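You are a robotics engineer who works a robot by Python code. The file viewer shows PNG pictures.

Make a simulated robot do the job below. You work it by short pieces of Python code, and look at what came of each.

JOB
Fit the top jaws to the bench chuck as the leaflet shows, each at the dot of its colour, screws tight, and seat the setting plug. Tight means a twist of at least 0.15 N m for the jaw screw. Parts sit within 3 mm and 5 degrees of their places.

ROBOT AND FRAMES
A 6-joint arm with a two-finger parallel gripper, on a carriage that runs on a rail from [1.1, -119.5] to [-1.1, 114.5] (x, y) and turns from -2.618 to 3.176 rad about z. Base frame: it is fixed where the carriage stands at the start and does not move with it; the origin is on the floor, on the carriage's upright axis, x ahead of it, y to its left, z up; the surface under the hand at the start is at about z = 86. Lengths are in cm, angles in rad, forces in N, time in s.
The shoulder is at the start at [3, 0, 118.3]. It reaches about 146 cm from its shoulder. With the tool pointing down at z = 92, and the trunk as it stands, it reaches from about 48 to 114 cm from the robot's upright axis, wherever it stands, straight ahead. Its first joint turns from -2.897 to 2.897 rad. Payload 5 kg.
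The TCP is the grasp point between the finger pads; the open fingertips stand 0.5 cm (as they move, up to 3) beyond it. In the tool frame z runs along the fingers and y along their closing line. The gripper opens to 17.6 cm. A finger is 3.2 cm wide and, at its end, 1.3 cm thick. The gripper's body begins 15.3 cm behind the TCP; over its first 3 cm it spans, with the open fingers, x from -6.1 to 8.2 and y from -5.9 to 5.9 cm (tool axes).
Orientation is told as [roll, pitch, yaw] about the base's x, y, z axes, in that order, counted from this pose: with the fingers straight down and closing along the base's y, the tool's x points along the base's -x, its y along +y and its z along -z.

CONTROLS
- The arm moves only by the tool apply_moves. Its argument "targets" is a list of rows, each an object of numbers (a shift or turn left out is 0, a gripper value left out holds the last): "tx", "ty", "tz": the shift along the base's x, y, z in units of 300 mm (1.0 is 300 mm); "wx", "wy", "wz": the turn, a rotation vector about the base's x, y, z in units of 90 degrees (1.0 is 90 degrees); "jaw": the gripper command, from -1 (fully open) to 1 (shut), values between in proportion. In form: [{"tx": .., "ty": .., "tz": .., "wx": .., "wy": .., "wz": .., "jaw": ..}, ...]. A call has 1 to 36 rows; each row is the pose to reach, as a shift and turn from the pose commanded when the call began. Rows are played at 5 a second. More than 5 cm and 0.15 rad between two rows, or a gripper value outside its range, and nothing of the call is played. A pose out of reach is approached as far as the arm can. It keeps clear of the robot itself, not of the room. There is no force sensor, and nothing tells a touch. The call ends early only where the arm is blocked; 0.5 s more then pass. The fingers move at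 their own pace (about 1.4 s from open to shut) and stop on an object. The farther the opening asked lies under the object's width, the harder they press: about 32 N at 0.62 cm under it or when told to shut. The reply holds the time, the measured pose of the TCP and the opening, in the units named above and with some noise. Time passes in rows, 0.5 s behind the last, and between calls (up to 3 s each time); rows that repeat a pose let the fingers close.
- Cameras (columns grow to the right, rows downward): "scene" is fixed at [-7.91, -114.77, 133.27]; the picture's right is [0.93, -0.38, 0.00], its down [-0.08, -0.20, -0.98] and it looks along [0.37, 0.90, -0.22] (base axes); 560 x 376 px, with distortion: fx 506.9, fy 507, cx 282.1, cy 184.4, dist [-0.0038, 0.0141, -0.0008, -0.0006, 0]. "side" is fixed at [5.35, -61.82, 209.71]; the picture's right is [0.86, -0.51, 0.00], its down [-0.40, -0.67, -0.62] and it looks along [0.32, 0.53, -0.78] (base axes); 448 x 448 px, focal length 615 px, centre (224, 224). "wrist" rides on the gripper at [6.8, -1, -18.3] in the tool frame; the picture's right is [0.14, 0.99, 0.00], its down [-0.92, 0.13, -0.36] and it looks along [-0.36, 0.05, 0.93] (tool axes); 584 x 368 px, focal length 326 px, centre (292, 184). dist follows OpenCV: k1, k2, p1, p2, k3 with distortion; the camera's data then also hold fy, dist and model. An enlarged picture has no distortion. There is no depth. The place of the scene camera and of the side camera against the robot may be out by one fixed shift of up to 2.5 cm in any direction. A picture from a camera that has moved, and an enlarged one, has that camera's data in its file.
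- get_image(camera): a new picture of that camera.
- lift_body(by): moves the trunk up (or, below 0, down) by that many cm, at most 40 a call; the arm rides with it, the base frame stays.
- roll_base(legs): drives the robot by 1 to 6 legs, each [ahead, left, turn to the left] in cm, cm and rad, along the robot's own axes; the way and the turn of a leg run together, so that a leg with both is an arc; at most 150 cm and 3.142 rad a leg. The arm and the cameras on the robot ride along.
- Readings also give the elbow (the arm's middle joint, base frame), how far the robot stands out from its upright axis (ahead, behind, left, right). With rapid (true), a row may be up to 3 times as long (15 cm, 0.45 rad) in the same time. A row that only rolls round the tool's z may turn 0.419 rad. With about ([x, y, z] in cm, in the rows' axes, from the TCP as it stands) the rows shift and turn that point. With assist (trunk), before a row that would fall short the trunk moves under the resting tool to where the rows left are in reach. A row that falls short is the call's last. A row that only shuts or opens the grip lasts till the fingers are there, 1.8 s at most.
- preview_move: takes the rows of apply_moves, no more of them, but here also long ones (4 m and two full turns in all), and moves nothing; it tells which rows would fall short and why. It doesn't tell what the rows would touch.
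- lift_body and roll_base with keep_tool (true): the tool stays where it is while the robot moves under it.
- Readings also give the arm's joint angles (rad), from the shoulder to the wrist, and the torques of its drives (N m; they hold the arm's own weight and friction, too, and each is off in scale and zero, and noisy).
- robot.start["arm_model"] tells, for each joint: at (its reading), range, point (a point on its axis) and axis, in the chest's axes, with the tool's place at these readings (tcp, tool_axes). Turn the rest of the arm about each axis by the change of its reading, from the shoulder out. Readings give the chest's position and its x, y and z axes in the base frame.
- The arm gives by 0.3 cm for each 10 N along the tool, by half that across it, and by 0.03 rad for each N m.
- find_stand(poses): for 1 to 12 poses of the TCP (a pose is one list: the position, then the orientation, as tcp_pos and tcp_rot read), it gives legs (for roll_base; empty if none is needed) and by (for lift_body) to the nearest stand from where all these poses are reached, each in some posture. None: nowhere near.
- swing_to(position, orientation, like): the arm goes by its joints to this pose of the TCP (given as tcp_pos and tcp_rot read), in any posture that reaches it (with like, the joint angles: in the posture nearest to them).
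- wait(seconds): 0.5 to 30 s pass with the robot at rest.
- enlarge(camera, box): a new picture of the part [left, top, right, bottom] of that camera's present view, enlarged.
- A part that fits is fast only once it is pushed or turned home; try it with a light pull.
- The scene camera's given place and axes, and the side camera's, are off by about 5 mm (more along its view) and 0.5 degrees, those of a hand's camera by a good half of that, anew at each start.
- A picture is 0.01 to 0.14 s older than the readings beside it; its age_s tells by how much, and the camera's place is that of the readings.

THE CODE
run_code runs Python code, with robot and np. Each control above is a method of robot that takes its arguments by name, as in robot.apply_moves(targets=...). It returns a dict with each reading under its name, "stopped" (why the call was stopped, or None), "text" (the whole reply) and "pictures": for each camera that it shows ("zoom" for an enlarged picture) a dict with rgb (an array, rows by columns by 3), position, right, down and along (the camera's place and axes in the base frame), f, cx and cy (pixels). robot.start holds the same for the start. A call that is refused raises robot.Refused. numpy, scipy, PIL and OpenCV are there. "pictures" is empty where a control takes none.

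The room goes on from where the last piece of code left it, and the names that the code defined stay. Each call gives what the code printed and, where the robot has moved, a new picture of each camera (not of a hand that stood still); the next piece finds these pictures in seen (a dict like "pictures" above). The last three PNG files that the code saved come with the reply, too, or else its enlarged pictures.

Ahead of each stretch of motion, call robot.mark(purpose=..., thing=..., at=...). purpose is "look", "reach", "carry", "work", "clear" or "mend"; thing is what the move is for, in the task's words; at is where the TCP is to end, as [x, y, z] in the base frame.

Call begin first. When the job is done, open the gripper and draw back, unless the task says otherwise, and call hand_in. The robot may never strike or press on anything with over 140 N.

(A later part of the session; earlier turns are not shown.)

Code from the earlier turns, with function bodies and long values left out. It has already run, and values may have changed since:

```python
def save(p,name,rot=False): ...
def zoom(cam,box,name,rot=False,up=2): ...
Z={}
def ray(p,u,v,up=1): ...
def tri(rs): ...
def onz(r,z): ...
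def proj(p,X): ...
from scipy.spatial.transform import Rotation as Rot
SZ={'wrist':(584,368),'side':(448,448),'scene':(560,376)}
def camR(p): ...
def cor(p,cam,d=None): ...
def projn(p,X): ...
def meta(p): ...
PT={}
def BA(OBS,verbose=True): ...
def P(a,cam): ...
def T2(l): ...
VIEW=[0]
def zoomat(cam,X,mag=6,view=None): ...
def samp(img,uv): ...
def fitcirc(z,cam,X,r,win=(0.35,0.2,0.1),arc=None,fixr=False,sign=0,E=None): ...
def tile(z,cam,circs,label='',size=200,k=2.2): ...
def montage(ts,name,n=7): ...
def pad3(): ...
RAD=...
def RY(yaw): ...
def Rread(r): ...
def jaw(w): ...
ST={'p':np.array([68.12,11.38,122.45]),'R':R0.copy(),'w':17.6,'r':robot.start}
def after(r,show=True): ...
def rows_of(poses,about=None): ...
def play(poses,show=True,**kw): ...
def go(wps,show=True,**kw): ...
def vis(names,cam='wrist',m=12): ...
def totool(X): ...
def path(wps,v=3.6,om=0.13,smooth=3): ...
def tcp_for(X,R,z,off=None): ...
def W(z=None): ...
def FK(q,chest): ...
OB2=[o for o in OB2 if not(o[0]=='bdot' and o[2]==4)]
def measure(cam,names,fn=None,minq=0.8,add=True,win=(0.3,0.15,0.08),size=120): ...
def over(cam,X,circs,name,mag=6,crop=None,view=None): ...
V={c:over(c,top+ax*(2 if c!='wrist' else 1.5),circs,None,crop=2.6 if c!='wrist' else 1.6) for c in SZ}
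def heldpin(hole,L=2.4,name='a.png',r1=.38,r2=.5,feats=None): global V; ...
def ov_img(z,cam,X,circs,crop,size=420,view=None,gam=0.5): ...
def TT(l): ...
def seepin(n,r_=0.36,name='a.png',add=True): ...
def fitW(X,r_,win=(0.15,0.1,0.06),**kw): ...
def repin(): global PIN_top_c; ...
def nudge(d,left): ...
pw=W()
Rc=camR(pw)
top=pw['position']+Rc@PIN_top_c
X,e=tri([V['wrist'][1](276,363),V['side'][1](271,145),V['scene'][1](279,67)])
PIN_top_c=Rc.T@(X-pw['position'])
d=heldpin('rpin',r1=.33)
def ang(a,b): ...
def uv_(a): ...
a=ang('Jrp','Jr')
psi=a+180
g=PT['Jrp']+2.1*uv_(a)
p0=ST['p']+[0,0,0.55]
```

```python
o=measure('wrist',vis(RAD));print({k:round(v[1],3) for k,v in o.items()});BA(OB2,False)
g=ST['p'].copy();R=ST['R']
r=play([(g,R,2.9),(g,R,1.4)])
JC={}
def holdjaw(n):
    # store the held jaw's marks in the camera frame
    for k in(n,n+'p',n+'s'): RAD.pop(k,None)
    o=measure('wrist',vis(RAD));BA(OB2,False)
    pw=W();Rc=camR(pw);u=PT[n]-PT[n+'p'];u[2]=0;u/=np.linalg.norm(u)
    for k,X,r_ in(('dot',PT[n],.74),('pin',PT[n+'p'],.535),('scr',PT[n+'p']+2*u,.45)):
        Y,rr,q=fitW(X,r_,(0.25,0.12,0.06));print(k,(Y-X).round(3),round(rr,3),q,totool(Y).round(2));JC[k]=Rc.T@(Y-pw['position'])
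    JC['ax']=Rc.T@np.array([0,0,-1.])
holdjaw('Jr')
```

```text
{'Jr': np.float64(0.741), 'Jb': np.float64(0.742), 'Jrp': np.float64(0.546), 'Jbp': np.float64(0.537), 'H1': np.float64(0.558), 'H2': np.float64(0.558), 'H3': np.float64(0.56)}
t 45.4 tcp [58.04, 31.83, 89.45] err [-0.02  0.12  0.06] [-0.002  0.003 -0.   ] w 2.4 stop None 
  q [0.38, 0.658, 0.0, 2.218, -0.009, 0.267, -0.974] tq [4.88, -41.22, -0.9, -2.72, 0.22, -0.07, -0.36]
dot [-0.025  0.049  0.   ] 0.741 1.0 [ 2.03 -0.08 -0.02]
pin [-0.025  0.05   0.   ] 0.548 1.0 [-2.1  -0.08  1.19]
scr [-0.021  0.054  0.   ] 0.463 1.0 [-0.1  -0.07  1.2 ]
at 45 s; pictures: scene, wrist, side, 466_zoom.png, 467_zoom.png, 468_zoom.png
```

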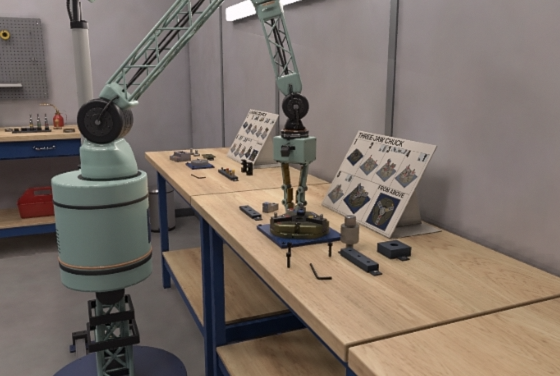

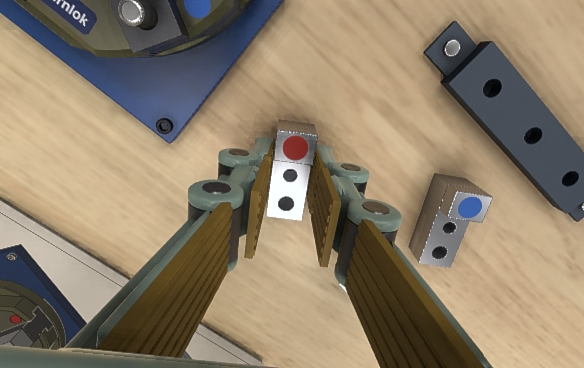

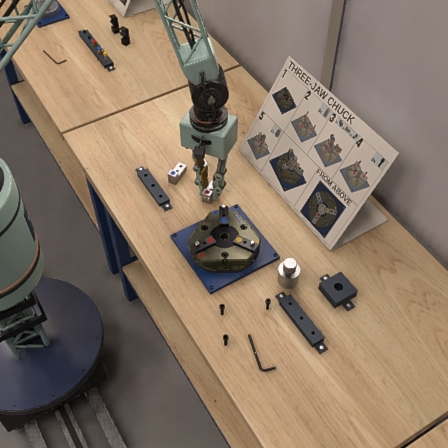

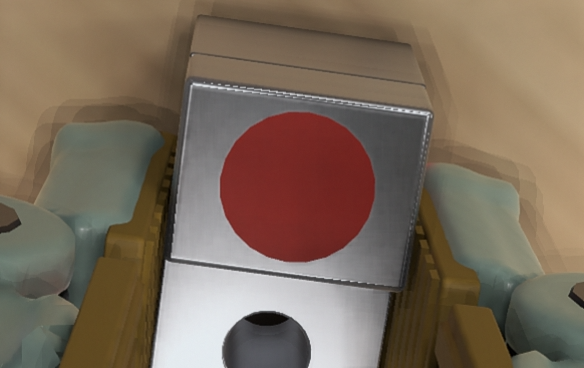

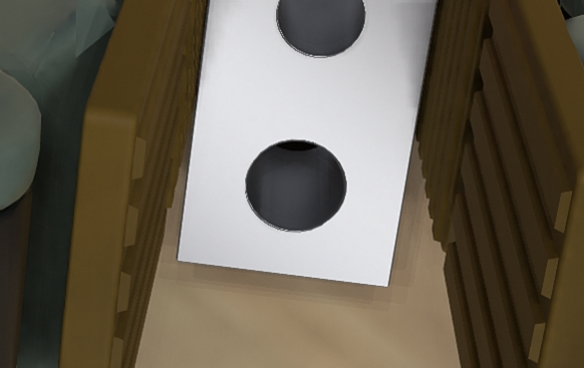

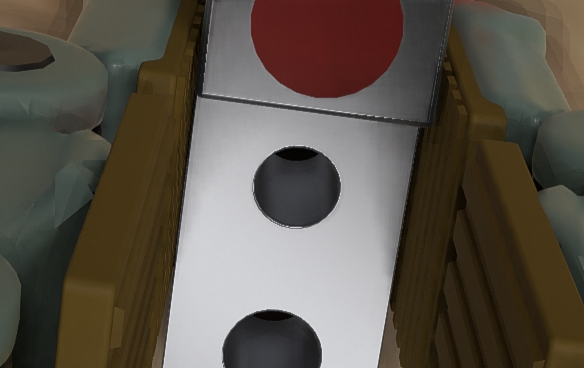

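```python
def rows_of(poses):
    rows=[];prev=np.zeros(3)
    for p,R,w in poses:
        d=(np.array(p)-ST['p'])/30;v=Rot.from_matrix(R@ST['R'].T).as_rotvec();n=np.linalg.norm(v)
        if n>1e-6:
            v=min([v*(1+k*2*np.pi/n) for k in(-1,0,1)],key=lambda x:np.linalg.norm(x-prev))
        prev=v;v=v/(np.pi/2)
        rows.append(dict(tx=float(d[0]),ty=float(d[1]),tz=float(d[2]),wx=float(v[0]),wy=float(v[1]),wz=float(v[2]),jaw=jaw(w)))
    return rows
def jawerr(c,name='a.png'):
    o=measure('wrist',vis(RAD));print(list(o));BA(OB2,False)
    pw=W();Rc=camR(pw);Q={k:pw['position']+Rc@JC[k] for k in('dot','pin','scr')};ax=Rc@JC['ax']
    for k,r_ in(('dot',.741),('pin',.547),('scr',.462)):
        Y,rr,q=fitW(Q[k],r_,(0.15,0.08,0.05));print(k,'slip',(Y-Q[k]).round(3),round(rr,3),round(q,2),end='; ')
        if q>.8: Q[k]=Y;JC[k]=Rc.T@(Y-pw['position'])
    u=Q['dot']-ax*-1.2-Q['pin'];a=np.degrees(np.arctan2(u[1],u[0]));da=(a-ang(c+'pin',c+'dot')+180)%360-180
    d=Q['pin']+2.2*ax-PT[c+'pin'];ds=Q['scr']+2.2*ax-PT[c+'scr']
    print('\nax',ax.round(3),'pinhole-pin',d.round(3),'screw',ds.round(3),'angle err',round(da,2))
    u=uv_(a);n_=uv_(a+90);B=Q['scr']+2.2*ax
    box=np.array([B+s*u+t*n_ for s in np.linspace(-3,3,21) for t in(-1.2,1.2)]+[B+s*u+t*n_ for s in(-3,3) for t in np.linspace(-1.2,1.2,9)])
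    circs=[(PT[c+'pin']+[0,0,1.4],.34),(Q['pin'],.54),(box,None),(Q['dot'],.74)]
    ims=[over(cam,Q['scr']+ax*(1.8 if cam!='wrist' else .3),circs,None,mag=6 if cam!='wrist' else 3,crop=4.2)[0] for cam in SZ];montage(ims,name,3)
    return d,da
def jaw_target(c,psi,zb):
    # TCP that puts the held jaw's pin hole over the pin, jaw bottom zb above the slide
    pw=W();pin=pw['position']+camR(pw)@JC['pin'];t=ST['R'].T@(pin-np.mean([ST['p'],ST['r']['tcp_pos']],0));t[1]=0.0
    return PT[c+'pin']+[0,0,zb+2.2]-RY(psi)@t
psi0=psi;psi1=ang('rpin','rdot')-180
g=jaw_target('r',psi1,2.1);print(g)
robot.mark(purpose='carry',thing='red top jaw',at=(g-[0,0,2.1]).round(1).tolist())
p0=ST['p'].copy();hi=lambda a:np.array([*(p0[:2]*(1-a)+g[:2]*a),100.0])
r=go([(p0+[0,0,3],None,None),(hi(0.05),RY(psi0-30),None),(hi(.5),RY(psi0-120),None),(hi(1)-[0,0,.7],RY(psi1),None),(g,None,None,1.2)],smooth=2,om=0.146)
for k in('rdot','rscr'): RAD.pop(k)
d,da=jawerr('r')
```

```text
[46.77651509 14.75654524 97.64839739]
t 51.8 tcp [46.93, 14.76, 97.7] err [0.15 0.   0.05] [-0.002  0.002  0.004] w 2.4 stop None 
  q [0.724, 0.524, 0.0, 2.208, -0.009, 0.408, 2.41] tq [3.92, -39.4, -0.81, -6.69, 0.12, -0.46, -0.32]
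['bdot', 'ydot', 'bd2', 'bscr', 'yscr', 'H3', 'cen']
dot slip [-0.002  0.001  0.   ] 0.743 1.0; pin slip [0.005 0.009 0.   ] 0.545 0.97; scr slip [0.001 0.009 0.   ] 0.458 0.99; 
ax [-0.006 -0.003 -1.   ] pinhole-pin [-0.159 -0.12   2.046] screw [-0.162 -0.115  2.032] angle err 0.17
at 52 s; pictures: scene, wrist, side, a.png
```

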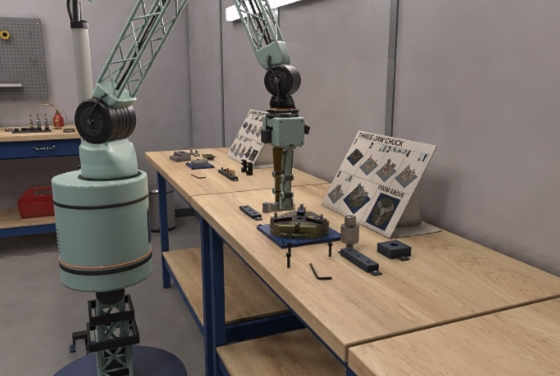

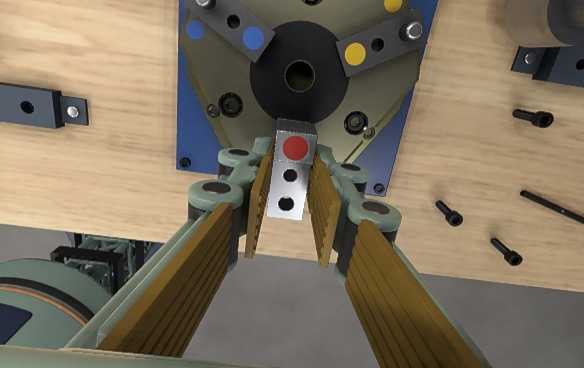

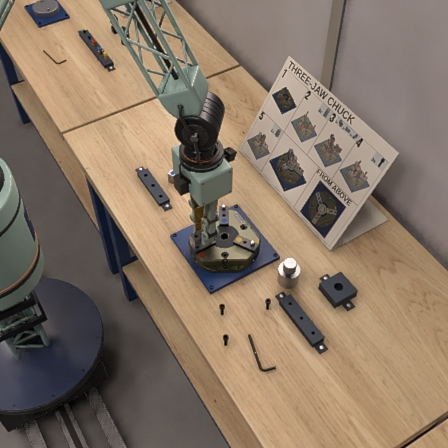

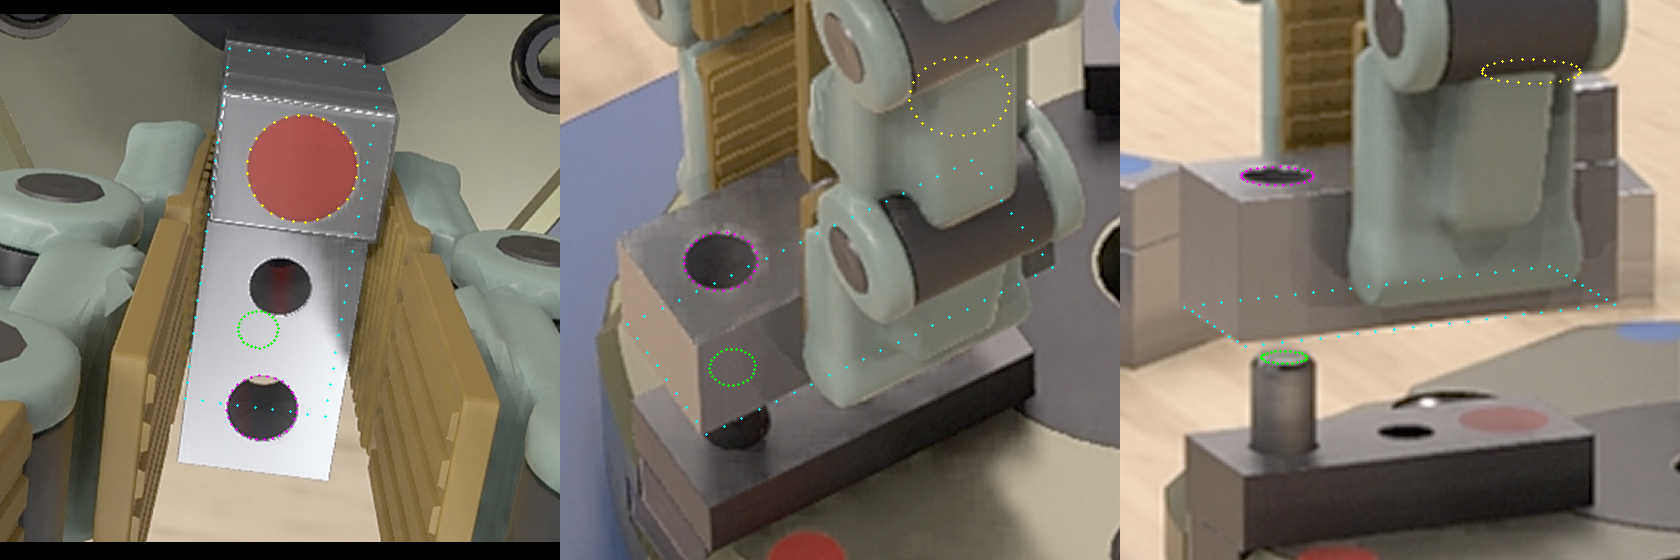

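```python
r=nudge(d*[.72,.72,1],1.58)
d,da=jawerr('r')
```

```text
t 52.5 tcp [47.03, 14.96, 97.29] err [0.14 0.12 0.11] [-0.003  0.002  0.004] w 2.4 stop None 
  q [0.723, 0.531, 0.0, 2.208, -0.009, 0.401, 2.412] tq [3.24, -40.4, 0.36, -7.28, 0.2, -0.01, -0.4]
['bdot', 'ydot', 'bd2', 'bscr', 'yscr', 'H3']
dot slip [0.    0.001 0.   ] 0.743 1.0; pin slip [-0.002 -0.     0.   ] 0.545 1.0; scr slip [ 0.    -0.001  0.   ] 0.458 0.99; 
ax [-0.006 -0.003 -1.   ] pinhole-pin [-0.017 -0.06   1.611] screw [-0.018 -0.055  1.596] angle err 0.21
at 52 s; pictures: scene, wrist, side, a.png
```

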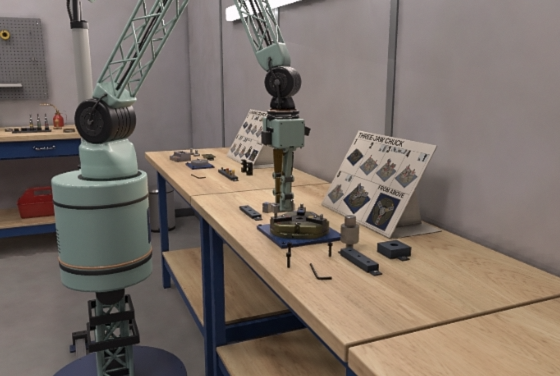

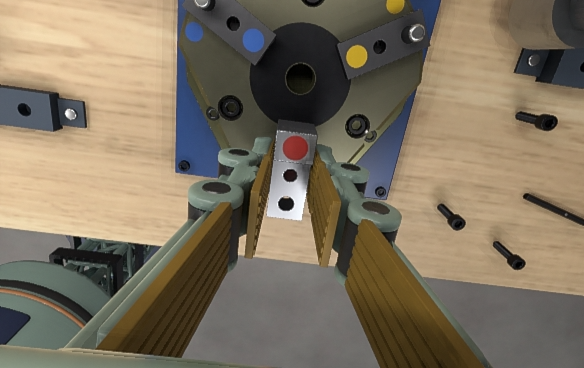

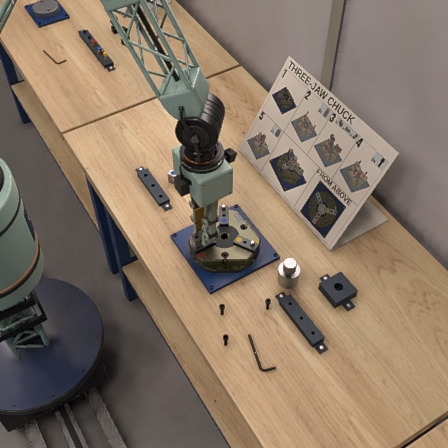

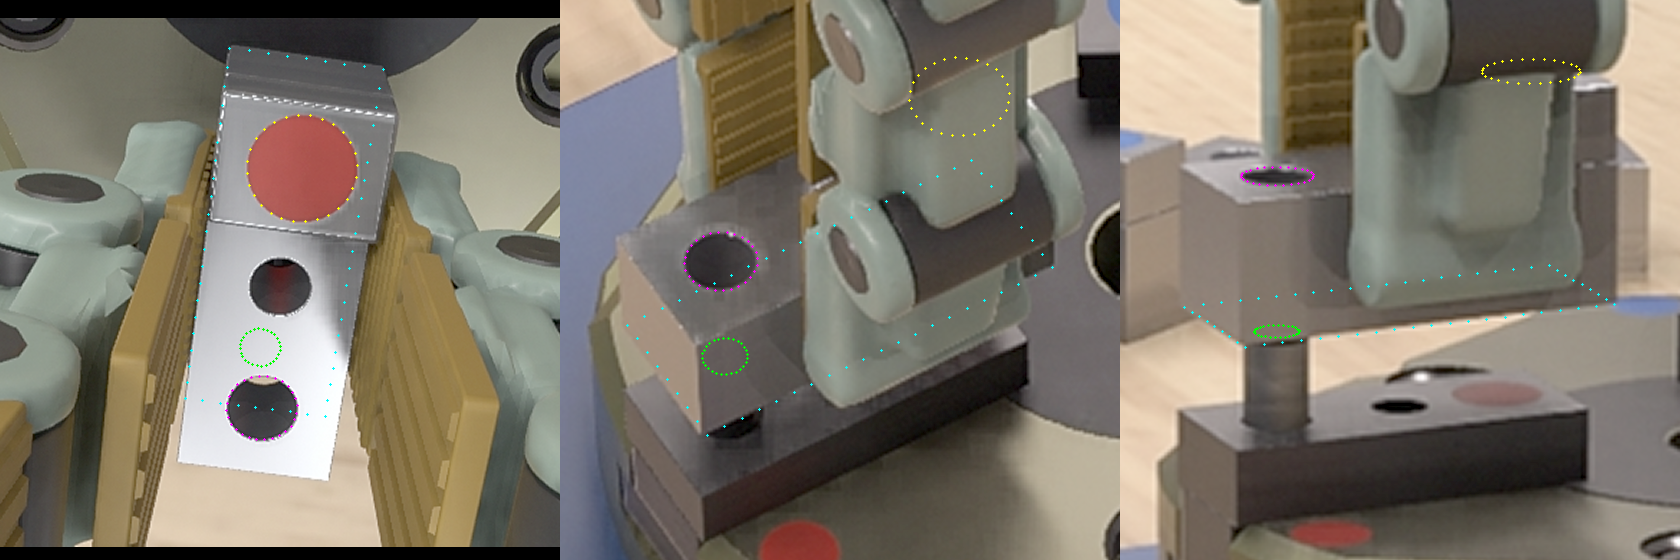

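```python
def sink(dxy,dzs):
    p0=ST['p']+[dxy[0],dxy[1],0];return play([(p0+[0,0,-dz],ST['R'],ST['w']) for dz in dzs])
r=sink([0.01,0.04],(0.2,0.5,0.95,1.45,1.8,2.0))
d,da=jawerr('r')
```

```text
t 53.9 tcp [46.96, 14.87, 95.66] err [ 0.06 -0.01  0.48] [0.    0.    0.004] w 2.4 stop None 
  q [0.723, 0.557, 0.0, 2.215, 0.0, 0.37, 2.405] tq [3.54, -33.44, 0.04, -5.08, 0.3, -0.64, -0.66]
['bdot', 'ydot', 'bd2', 'bscr', 'yscr', 'H3']
dot slip [-0.004 -0.004  0.   ] 0.742 1.0; pin slip [-0.003 -0.001  0.   ] 0.544 0.99; scr slip [-0.002 -0.001  0.   ] 0.457 1.0; 
ax [-0.003 -0.    -1.   ] pinhole-pin [ 0.002  0.007 -0.004] screw [ 0.003  0.012 -0.012] angle err 0.17
at 54 s; pictures: scene, wrist, side, a.png
```

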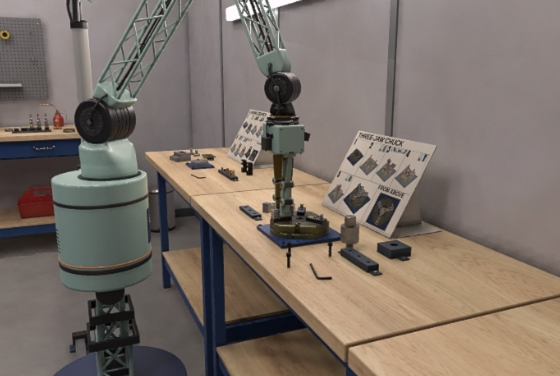

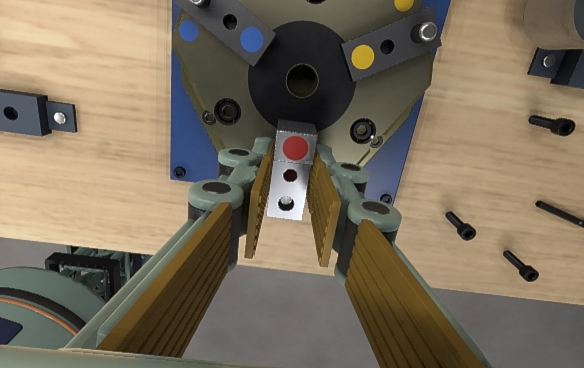

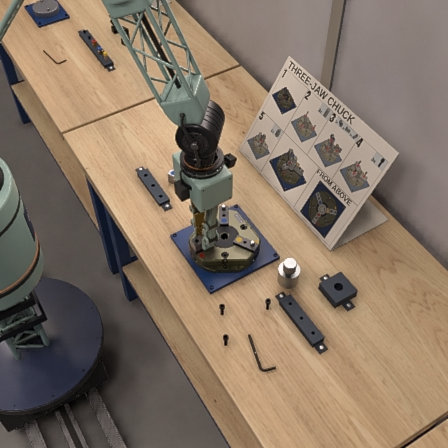

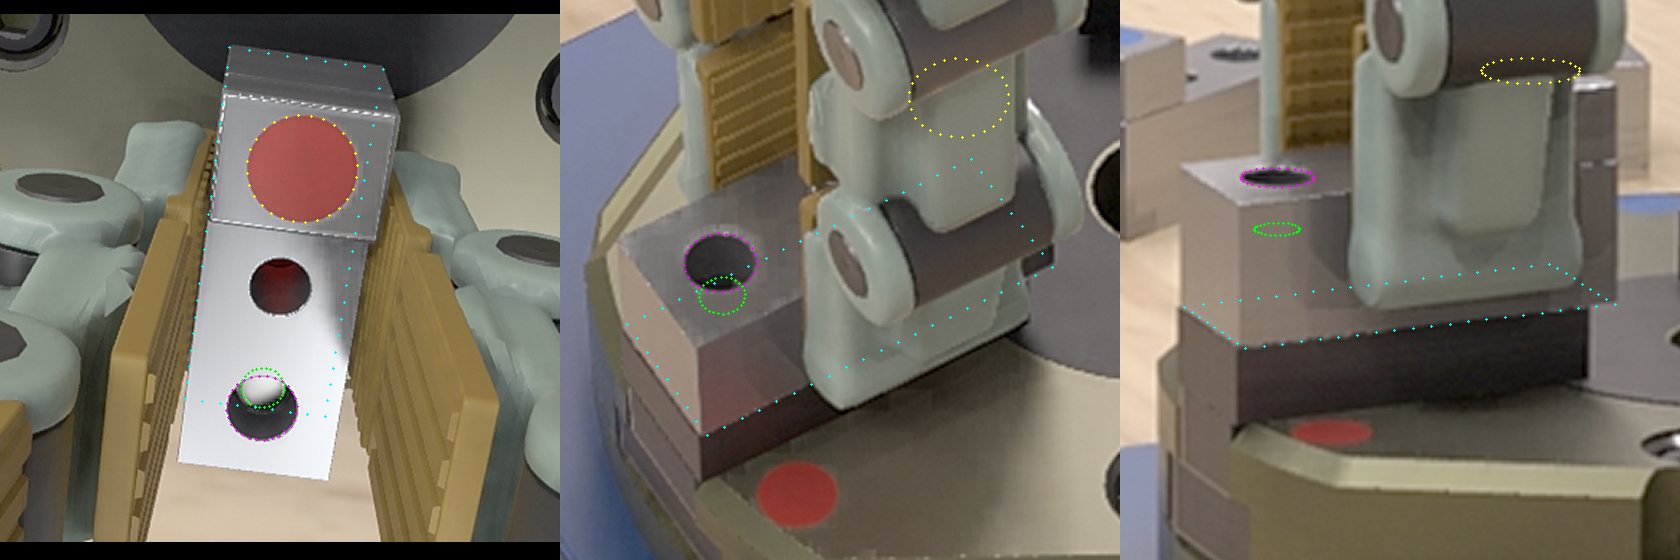

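```python
def keepjaw(c):
    pw=W();Rc=camR(pw)
    for k in('dot','pin','scr'): PT['T'+c+k]=pw['position']+Rc@JC[k]
keepjaw('r')
VW1=VIEW[0]
for n,l in {'S1':[('s_s',155,268),('c_s2',311,46)],'S2':[('s_s',202,662),('c_s2',298,210)],'S3':[('s_s',745,198),('c_s2',959,46)]}.items():
    PT[n],e=TT([x+(0,) for x in l]);print(n,PT[n].round(2),e);Z['w_'+n]=zoomat('wrist',PT[n])
def leave(thing,up=0.42,w=4.2):
    robot.mark(purpose='clear',thing=thing,at=(ST['p']+[0,0,4.5]).round(1).tolist())
    p0=ST['p']+[0,0,up];play([(p0,ST['R'],ST['w']),(p0,ST['R'],w)],show=False);return p0
p0=leave('red top jaw')
a=ang('Jbp','Jb');psi=a
g=PT['Jbp']+2.1*uv_(a);g[2]=PT['Jbp'][2]+1.15;g[:2]-=[0.05,0.05]
robot.mark(purpose='reach',thing='blue top jaw',at=g.round(1).tolist())
r=go([(p0+[0,0,5],None,None),([g[0]-.5,g[1]-2,99],RY(psi),4.2),([g[0],g[1],94],None,None),(g,None,None,1.8)],smooth=2)
o=measure('wrist',vis(RAD));print({k:round(v[1],3) for k,v in o.items()});BA(OB2,False)
FY=(camR(W()).T@ST['R'][:,1])
pw=W();mid=pw['position']+camR(pw)@JC['scr'];print('offset (tool)',(ST['R'].T@((PT['Jbp']+2*uv_(a))-mid)).round(2))
Z['w']=zoom('wrist',[210,105,380,225],'a.png',up=1.2)
```

```text
S1 [42.18 -1.08 89.84] [0.01, 0.01]
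S2 [38.91 -8.19 89.89] [0.01, 0.01]
S3 [51.91 -5.21 89.88] [0.0, 0.0]
t 58.1 tcp [53.81, 42.16, 89.51] err [ 0.21 -0.17  0.08] [-0.001  0.002 -0.002] w 4.14 stop None 
  q [0.229, 0.616, 0.0, 2.374, -0.009, 0.154, 2.358] tq [3.53, -37.58, -0.32, -2.7, 0.22, -0.07, -0.26]
{'bd2': np.float64(0.597), 'Jb': np.float64(0.736), 'Jy': np.float64(0.739), 'Jbp': np.float64(0.536), 'Jyp': np.float64(0.542), 'Jys': np.float64(0.458), 'H3': np.float64(0.555)}
offset (tool) [ 0.43 -0.25  0.1 ]
at 58 s; pictures: scene, wrist, side, a.png
```

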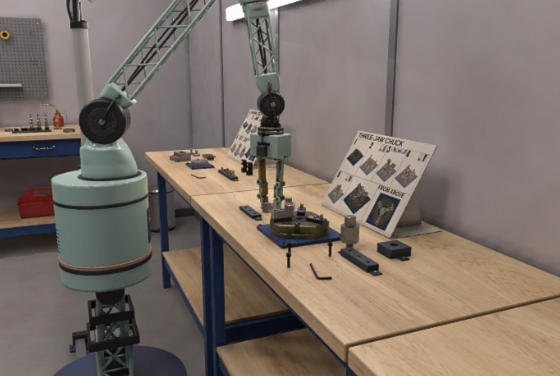

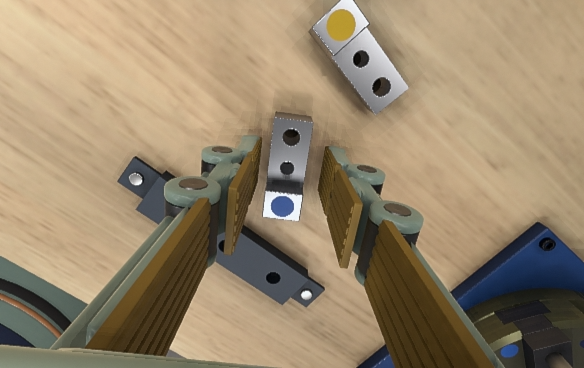

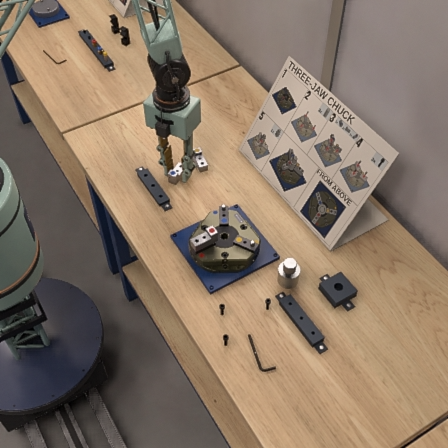

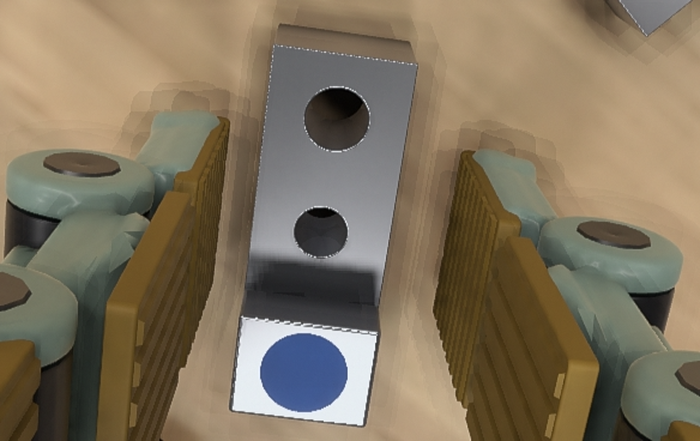

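```python
R=ST['R'];g=ST['p']+R@np.array([0,-0.19,0])
r=play([(g,R,3.3),(g,R,2.8),(g,R,1.4)])
holdjaw('Jb')
psi1=ang('bpin','bdot');g=jaw_target('b',psi1,2.05);print(g)
robot.mark(purpose='carry',thing='blue top jaw',at=(g-[0,0,2.05]).round(1).tolist())
p0=ST['p'].copy()
r=go([(p0+[0,0,4],None,None),([p0[0]+.3,p0[1]-6,99.5],RY(psi+8),None),([g[0],g[1],99.3],RY(psi1),None),(g,None,None,1.1)],smooth=2)
for k in('bdot','bscr'): RAD.pop(k)
RAD.update(Trdot=.74,Trscr=.455,Trpin=.54)
d,da=jawerr('b')
```

```text
t 59.3 tcp [53.57, 42.4, 89.52] err [ 0.07 -0.09  0.09] [-0.001  0.002 -0.002] w 2.4 stop None 
  q [0.225, 0.616, 0.0, 2.381, -0.009, 0.147, 2.36] tq [3.35, -38.87, 1.61, -1.44, 0.09, 0.07, -0.29]
dot [-0.024  0.026  0.   ] 0.741 1.0 [-1.93  0.02  0.04]
pin [-0.024  0.024  0.   ] 0.539 1.0 [2.2  0.01 1.25]
scr [-0.023  0.026  0.   ] 0.458 0.9722222222222222 [0.2  0.01 1.26]
[54.96191727 19.58647805 97.66169863]
t 62.1 tcp [55.09, 19.57, 97.68] err [ 0.13 -0.02  0.02] [ 0.001 -0.002 -0.003] w 2.4 stop None 
  q [0.583, 0.553, 0.0, 2.129, 0.005, 0.457, 1.501] tq [2.94, -43.09, 0.85, -7.4, 0.02, -0.08, -0.33]
['bd2', 'Q']
dot slip [-0.003 -0.003  0.   ] 0.743 1.0; pin slip [ 0.002 -0.005  0.   ] 0.537 1.0; scr slip [-0.001  0.     0.   ] 0.455 1.0; 
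ax [ 0.004  0.002 -1.   ] pinhole-pin [0.105 0.016 1.969] screw [0.102 0.018 1.963] angle err -0.2
at 62 s; pictures: scene, wrist, side, a.png
```

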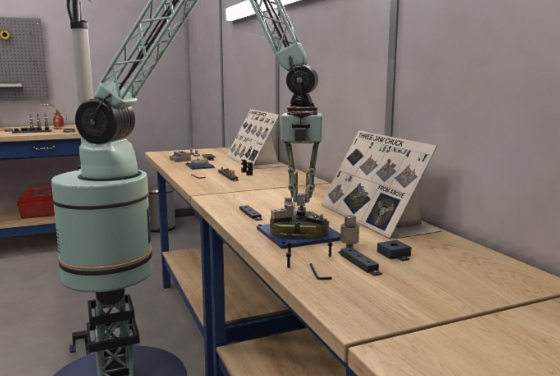

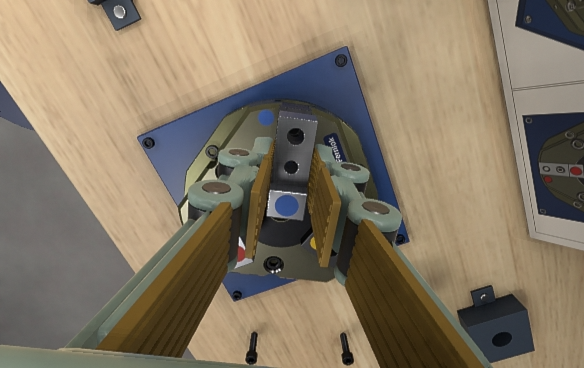

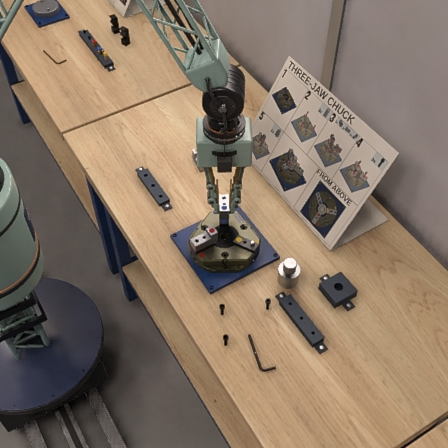

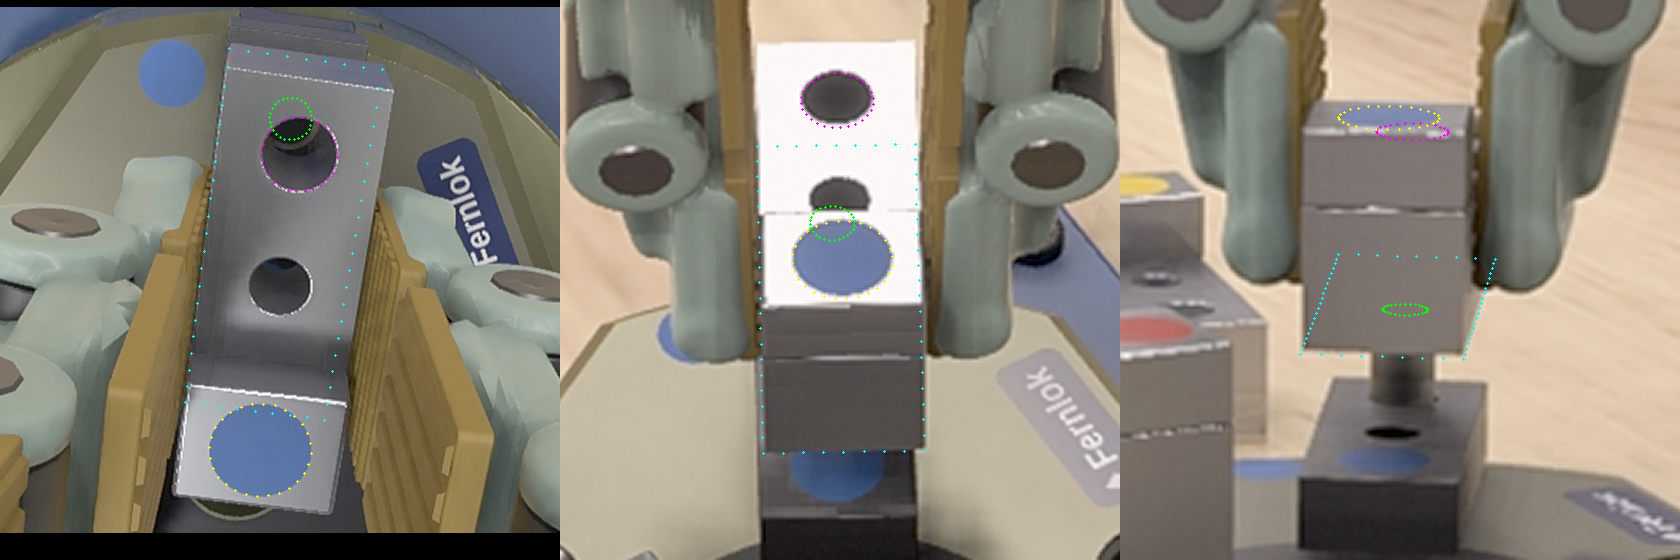

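```python
r=sink([-0.08,-0.01],(0.25,0.5,0.75,1.0))
d,da=jawerr('b')
```

```text
t 63.2 tcp [55.18, 19.55, 96.79] err [ 0.3  -0.03  0.13] [ 0.003 -0.001 -0.004] w 2.4 stop None 
  q [0.585, 0.567, 0.0, 2.133, 0.007, 0.44, 1.497] tq [2.5, -40.92, 0.78, -7.91, 0.1, -0.15, -0.33]
['bd2', 'Q']
dot slip [-0.012 -0.004  0.   ] 0.744 1.0; pin slip [-0.011 -0.004  0.   ] 0.535 1.0; scr slip [-0.009 -0.006  0.   ] 0.453 1.0; 
ax [ 0.003  0.003 -1.   ] pinhole-pin [-0.001 -0.026  1.021] screw [-0.003 -0.025  1.014] angle err -0.25
at 63 s; pictures: scene, wrist, side, a.png
```

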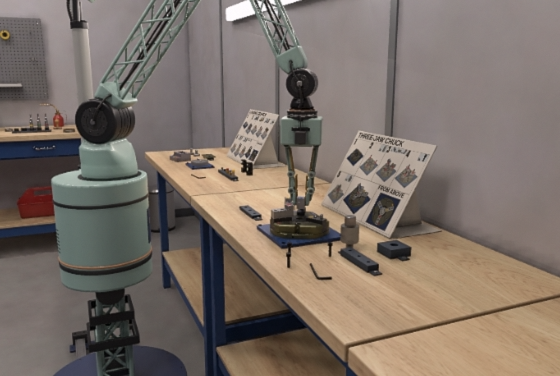

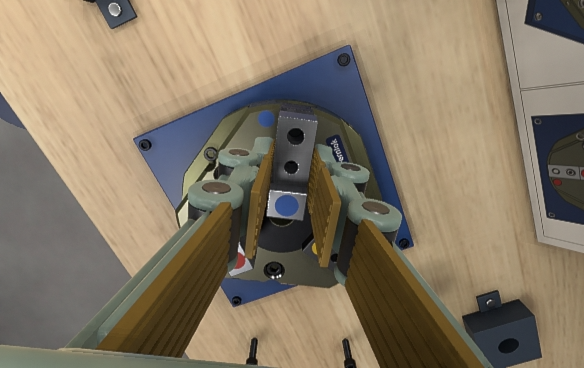

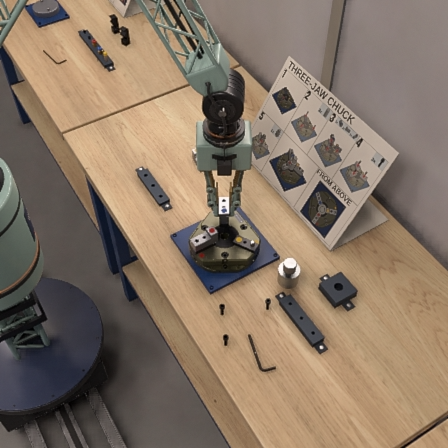

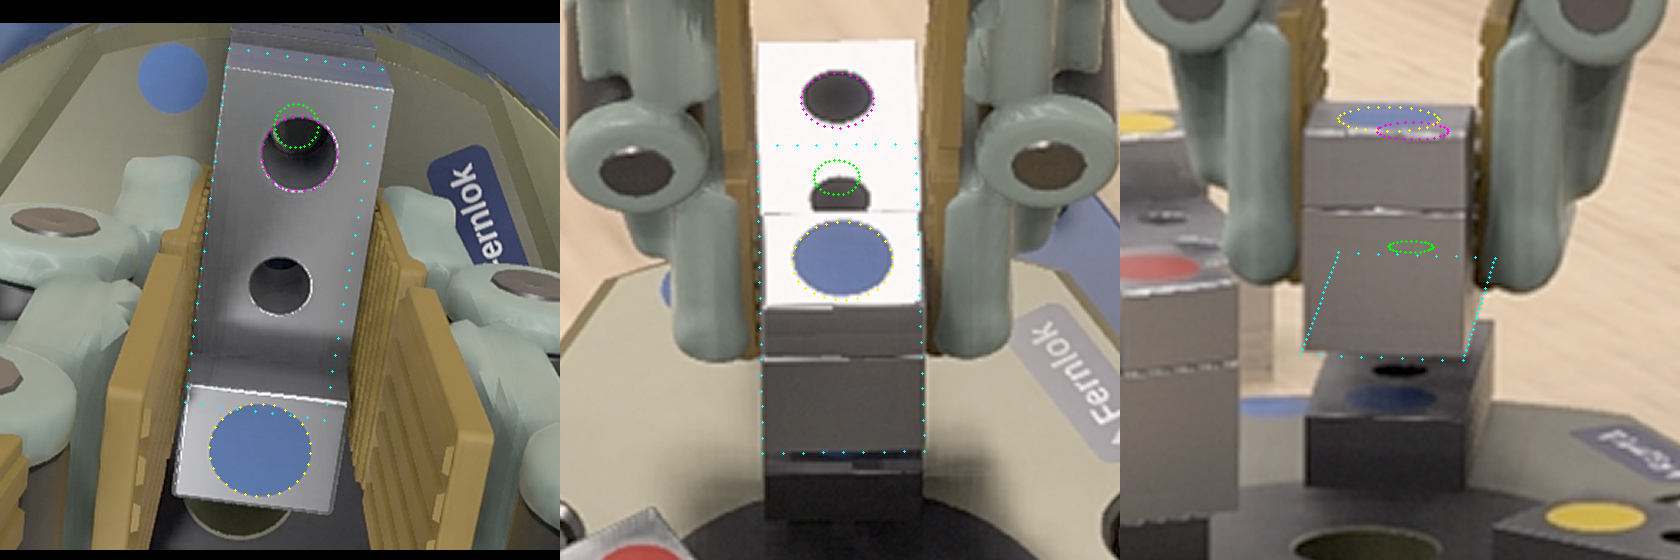

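```python
ST_R=RY(psi1+0.2);p0=ST['p'].copy()
r=play([(p0+[0,0.01,-dz],ST_R,1.4) for dz in(0.45,0.95,1.25,1.42)])
d,da=jawerr('b')
```

```text
t 64.2 tcp [55.07, 19.56, 95.69] err [ 0.19 -0.03  0.45] [-0.001  0.     0.002] w 2.4 stop None 
  q [0.583, 0.585, 0.0, 2.136, 0.0, 0.424, 1.496] tq [1.33, -37.16, -0.3, -5.21, -0.01, -0.65, -0.3]
['bd2', 'Q']
dot slip [0.016 0.007 0.   ] 0.743 1.0; pin slip [0.014 0.006 0.   ] 0.535 0.92; scr slip [ 0.012 -0.     0.   ] 0.452 1.0; 
ax [-0.     0.003 -1.   ] pinhole-pin [ 0.014 -0.011  0.012] screw [ 0.025 -0.025  0.009] angle err 0.3
at 64 s; pictures: scene, wrist, side, a.png
```

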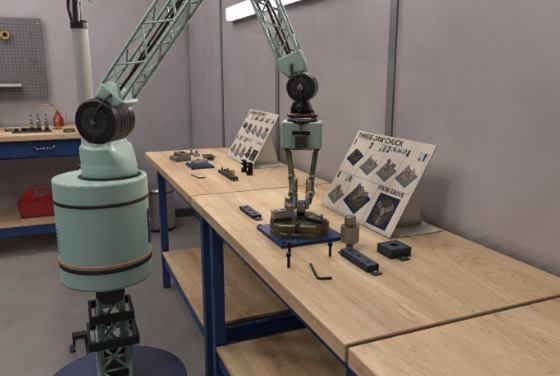

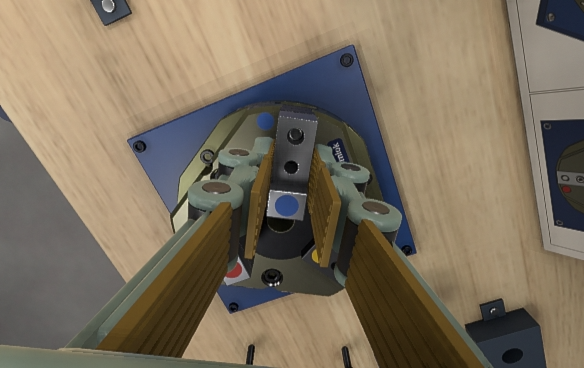

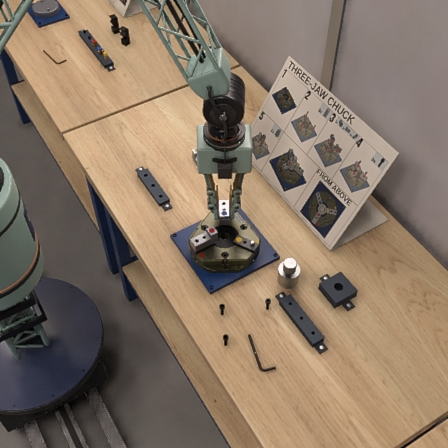

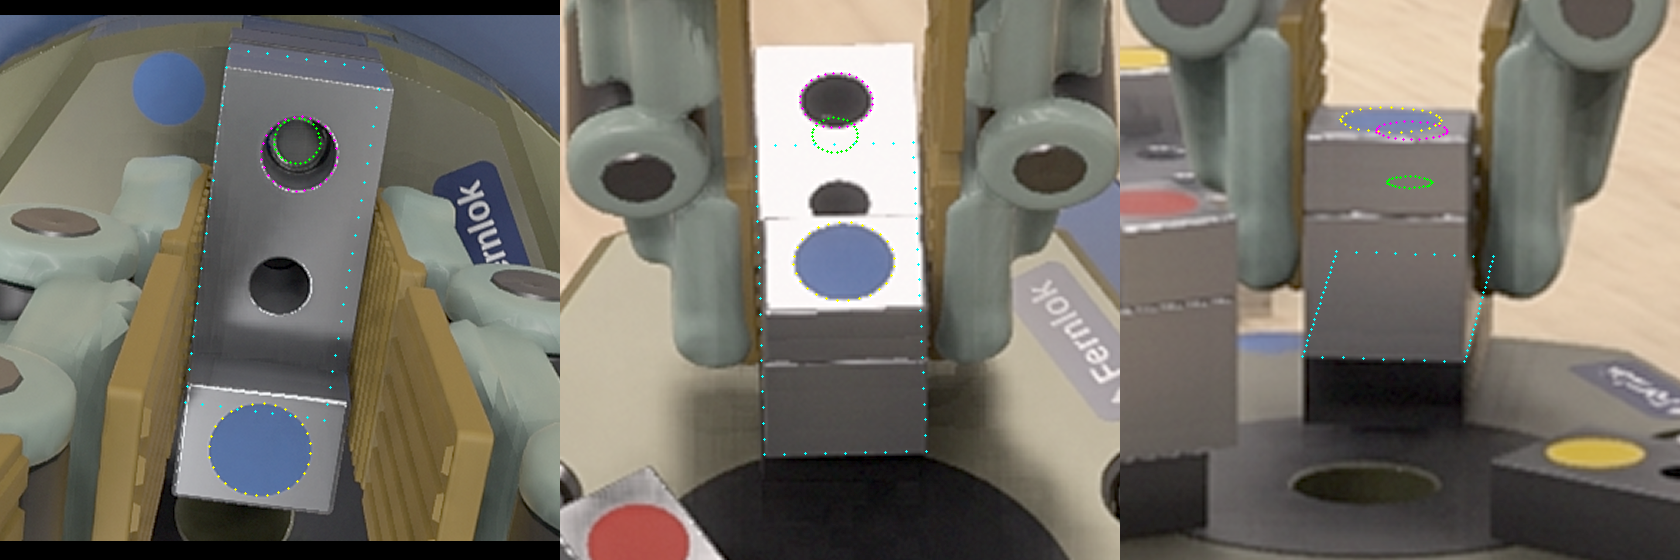

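```python
keepjaw('b')
p0=leave('blue top jaw')
a=ang('Jyp','Jy');psi=a-180
g=PT['Jyp']+2.1*uv_(a);g[2]=PT['Jyp'][2]+1.15;g[:2]-=[0.15,-0.02]
robot.mark(purpose='reach',thing='yellow top jaw',at=g.round(1).tolist())
r=go([(p0+[0,0,5],None,None),([g[0]-.5,g[1]-2,98.5],RY(psi),4.2),([g[0],g[1],94],None,None),(g,None,None,1.8)],smooth=2)
RAD.update(Tbdot=.74,Tbscr=.455,Tbpin=.54)
o=measure('wrist',vis(RAD));print({k:round(v[1],3) for k,v in o.items()});BA(OB2,False)
pw=W();mid=pw['position']+camR(pw)@JC['scr'];offy=ST['R'].T@((PT['Jyp']+2*uv_(a))-mid);print('offset (tool)',offy.round(2))
Z['w']=zoom('wrist',[210,105,380,225],'a.png',up=1.0)
```

```text
t 68.3 tcp [61.35, 43.56, 89.49] err [ 0.07 -0.01  0.05] [ 0.001  0.001 -0.007] w 4.19 stop None 
  q [0.18, 0.656, 0.0, 2.222, 0.01, 0.265, 1.543] tq [2.34, -41.56, -0.32, -5.24, 0.29, -0.1, -0.26]
{'Jy': np.float64(0.746), 'Jyp': np.float64(0.54), 'Jys': np.float64(0.455), 'H1': np.float64(0.56), 'H2': np.float64(0.559), 'H3': np.float64(0.559)}
offset (tool) [-0.3   0.1  -0.06]
at 68 s; pictures: scene, wrist, side, a.png
```

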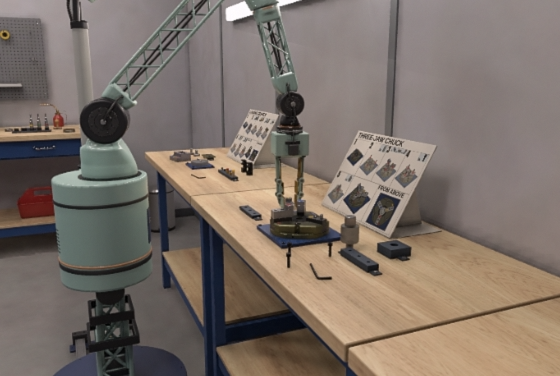

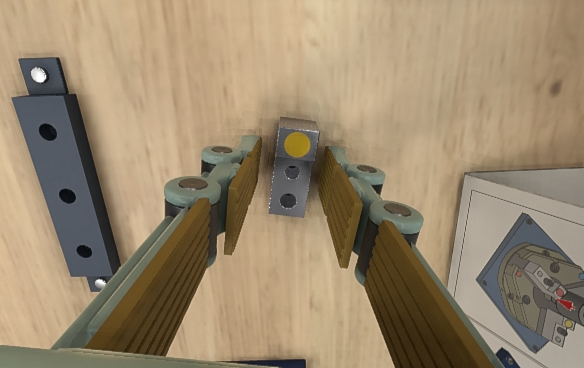

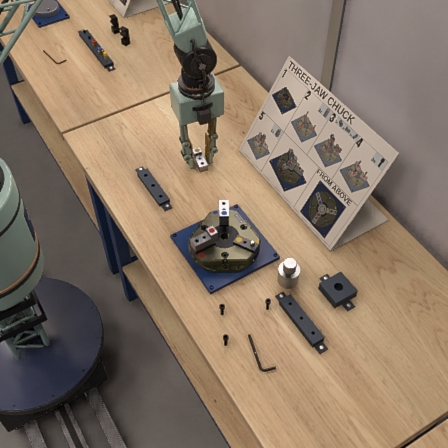

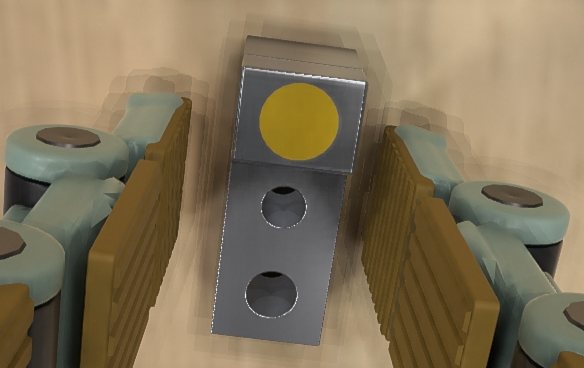

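```python
R=ST['R'];g=ST['p']+R@np.array([0,0.08,0])
r=play([(g,R,2.9),(g,R,1.4)])
holdjaw('Jy')
psi1=ang('ypin','ydot')-180;g=jaw_target('y',psi1,2.05);g[:2]-=[0.06,-0.05];print(g)
robot.mark(purpose='carry',thing='yellow top jaw',at=(g-[0,0,2.05]).round(1).tolist())
p0=ST['p'].copy()
r=go([(p0+[0,0,3],None,None),([p0[0]-1,p0[1]-9,101],RY(psi+12),None),([g[0],g[1],100.6],RY(psi1),None),(g,None,None,1.3)],smooth=2)
for k in('ydot','yscr'): RAD.pop(k)
d,da=jawerr('y')
```

```text
t 69.6 tcp [61.37, 43.58, 89.39] err [ 0.01  0.02 -0.05] [0.001 0.001 0.004] w 2.39 stop None 
  q [0.18, 0.658, 0.0, 2.22, 0.01, 0.265, 1.534] tq [2.53, -42.55, 2.08, -4.38, 0.03, -0.14, -0.23]
dot [-0.121  0.048  0.   ] 0.745 1.0 [ 2.02 -0.07 -0.12]
pin [-0.105  0.047  0.   ] 0.542 1.0 [-2.1  -0.07  1.1 ]
scr [-0.114  0.037  0.   ] 0.452 0.9861111111111112 [-0.11 -0.07  1.1 ]
[55.0560984  10.2024379  97.57509903]
t 73.4 tcp [55.05, 10.14, 97.75] err [-0.01 -0.06  0.17] [-0.001 -0.002 -0.001] w 2.39 stop None 
  q [0.696, 0.604, 0.0, 2.0, 0.0, 0.534, 0.342] tq [1.66, -45.78, -1.79, -8.91, 0.18, -0.34, -0.48]
['Q', 'Trdot', 'Trscr', 'Tbdot', 'Tbscr', 'Tbpin']
dot slip [ 0.002 -0.003  0.   ] 0.746 1.0; pin slip [0.004 0.003 0.   ] 0.542 0.96; scr slip [ 0.004 -0.004  0.   ] 0.448 1.0; 
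ax [ 0.004 -0.003 -1.   ] pinhole-pin [-0.004 -0.031  2.306] screw [ 0.003 -0.047  2.286] angle err 0.0
at 73 s; pictures: scene, wrist, side, a.png
```

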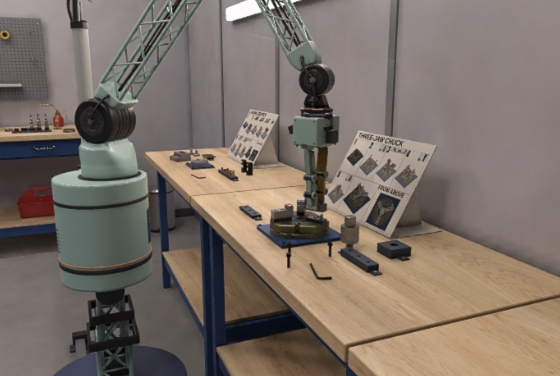

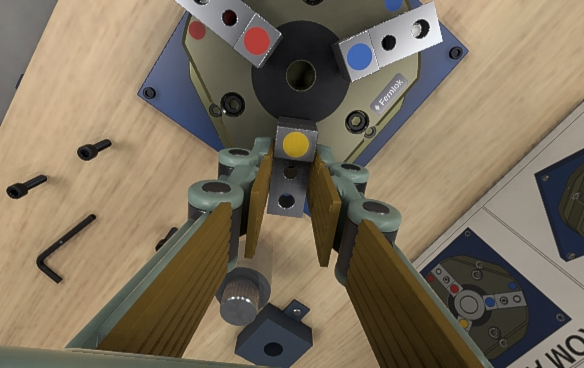

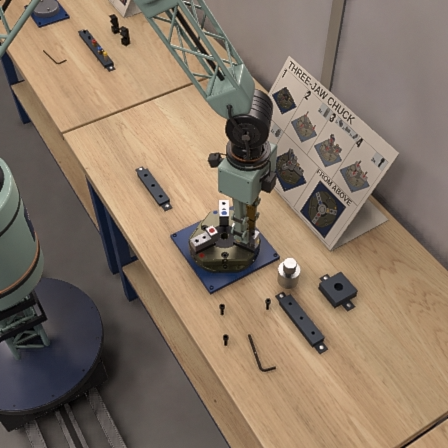

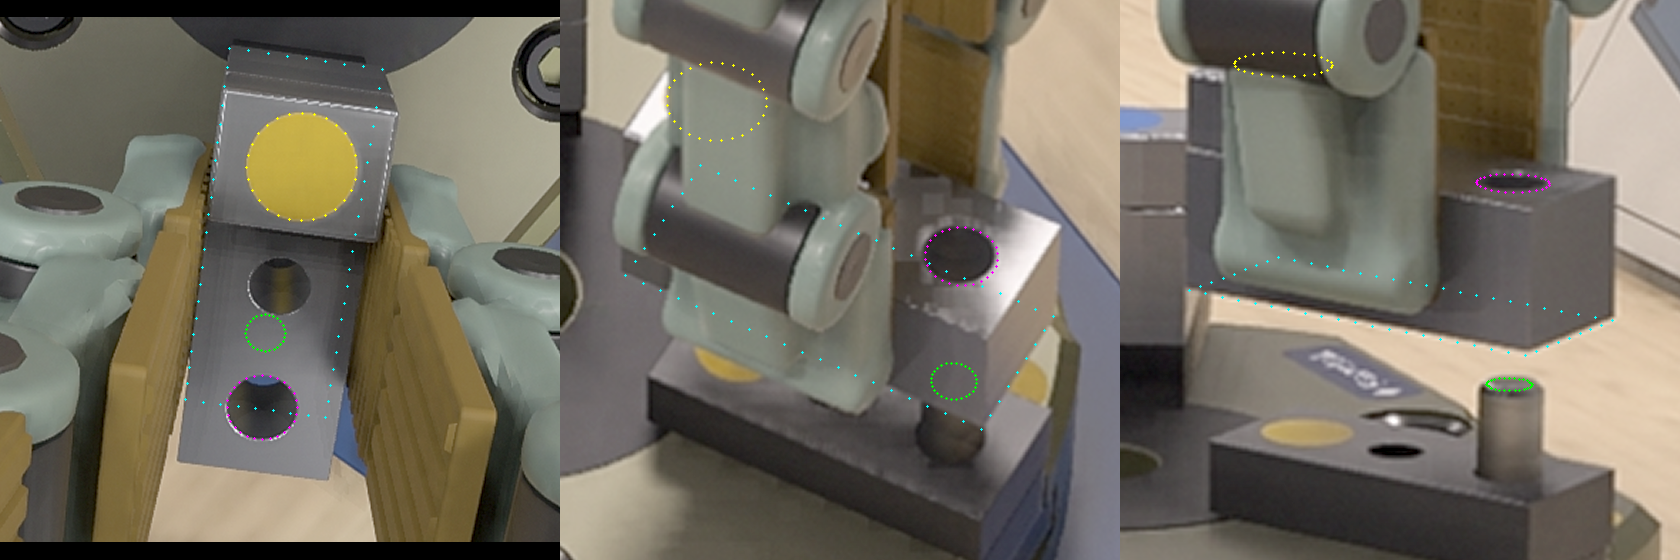

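```python
VW2=VIEW[0]
for n in('S1','S2'): Z['w2_'+n]=zoomat('wrist',PT[n])
Z['w2_key']=robot.enlarge(camera='wrist',box=[10,205,130,290])['pictures']['zoom']
r=sink([0.01,0.02],(0.35,0.7,1.0,1.3))
d,da=jawerr('y')
```

```text
t 74.6 tcp [55.19, 10.25, 96.44] err [0.12 0.03 0.16] [-0.    -0.001 -0.001] w 2.39 stop None 
  q [0.695, 0.62, 0.0, 2.007, -0.002, 0.513, 0.346] tq [2.67, -45.14, 0.19, -7.82, 0.11, -0.06, -0.21]
['Trdot', 'Trscr', 'Tbdot', 'Tbscr', 'Tbpin']
dot slip [ 0.001 -0.     0.   ] 0.746 1.0; pin slip [ 0.004 -0.014  0.   ] 0.532 0.96; scr slip [ 0.002 -0.     0.   ] 0.446 1.0; 
ax [ 0.003 -0.004 -1.   ] pinhole-pin [0.    0.061 1.097] screw [0.007 0.059 1.076] angle err -0.12
at 75 s; pictures: scene, wrist, side, a.png
```

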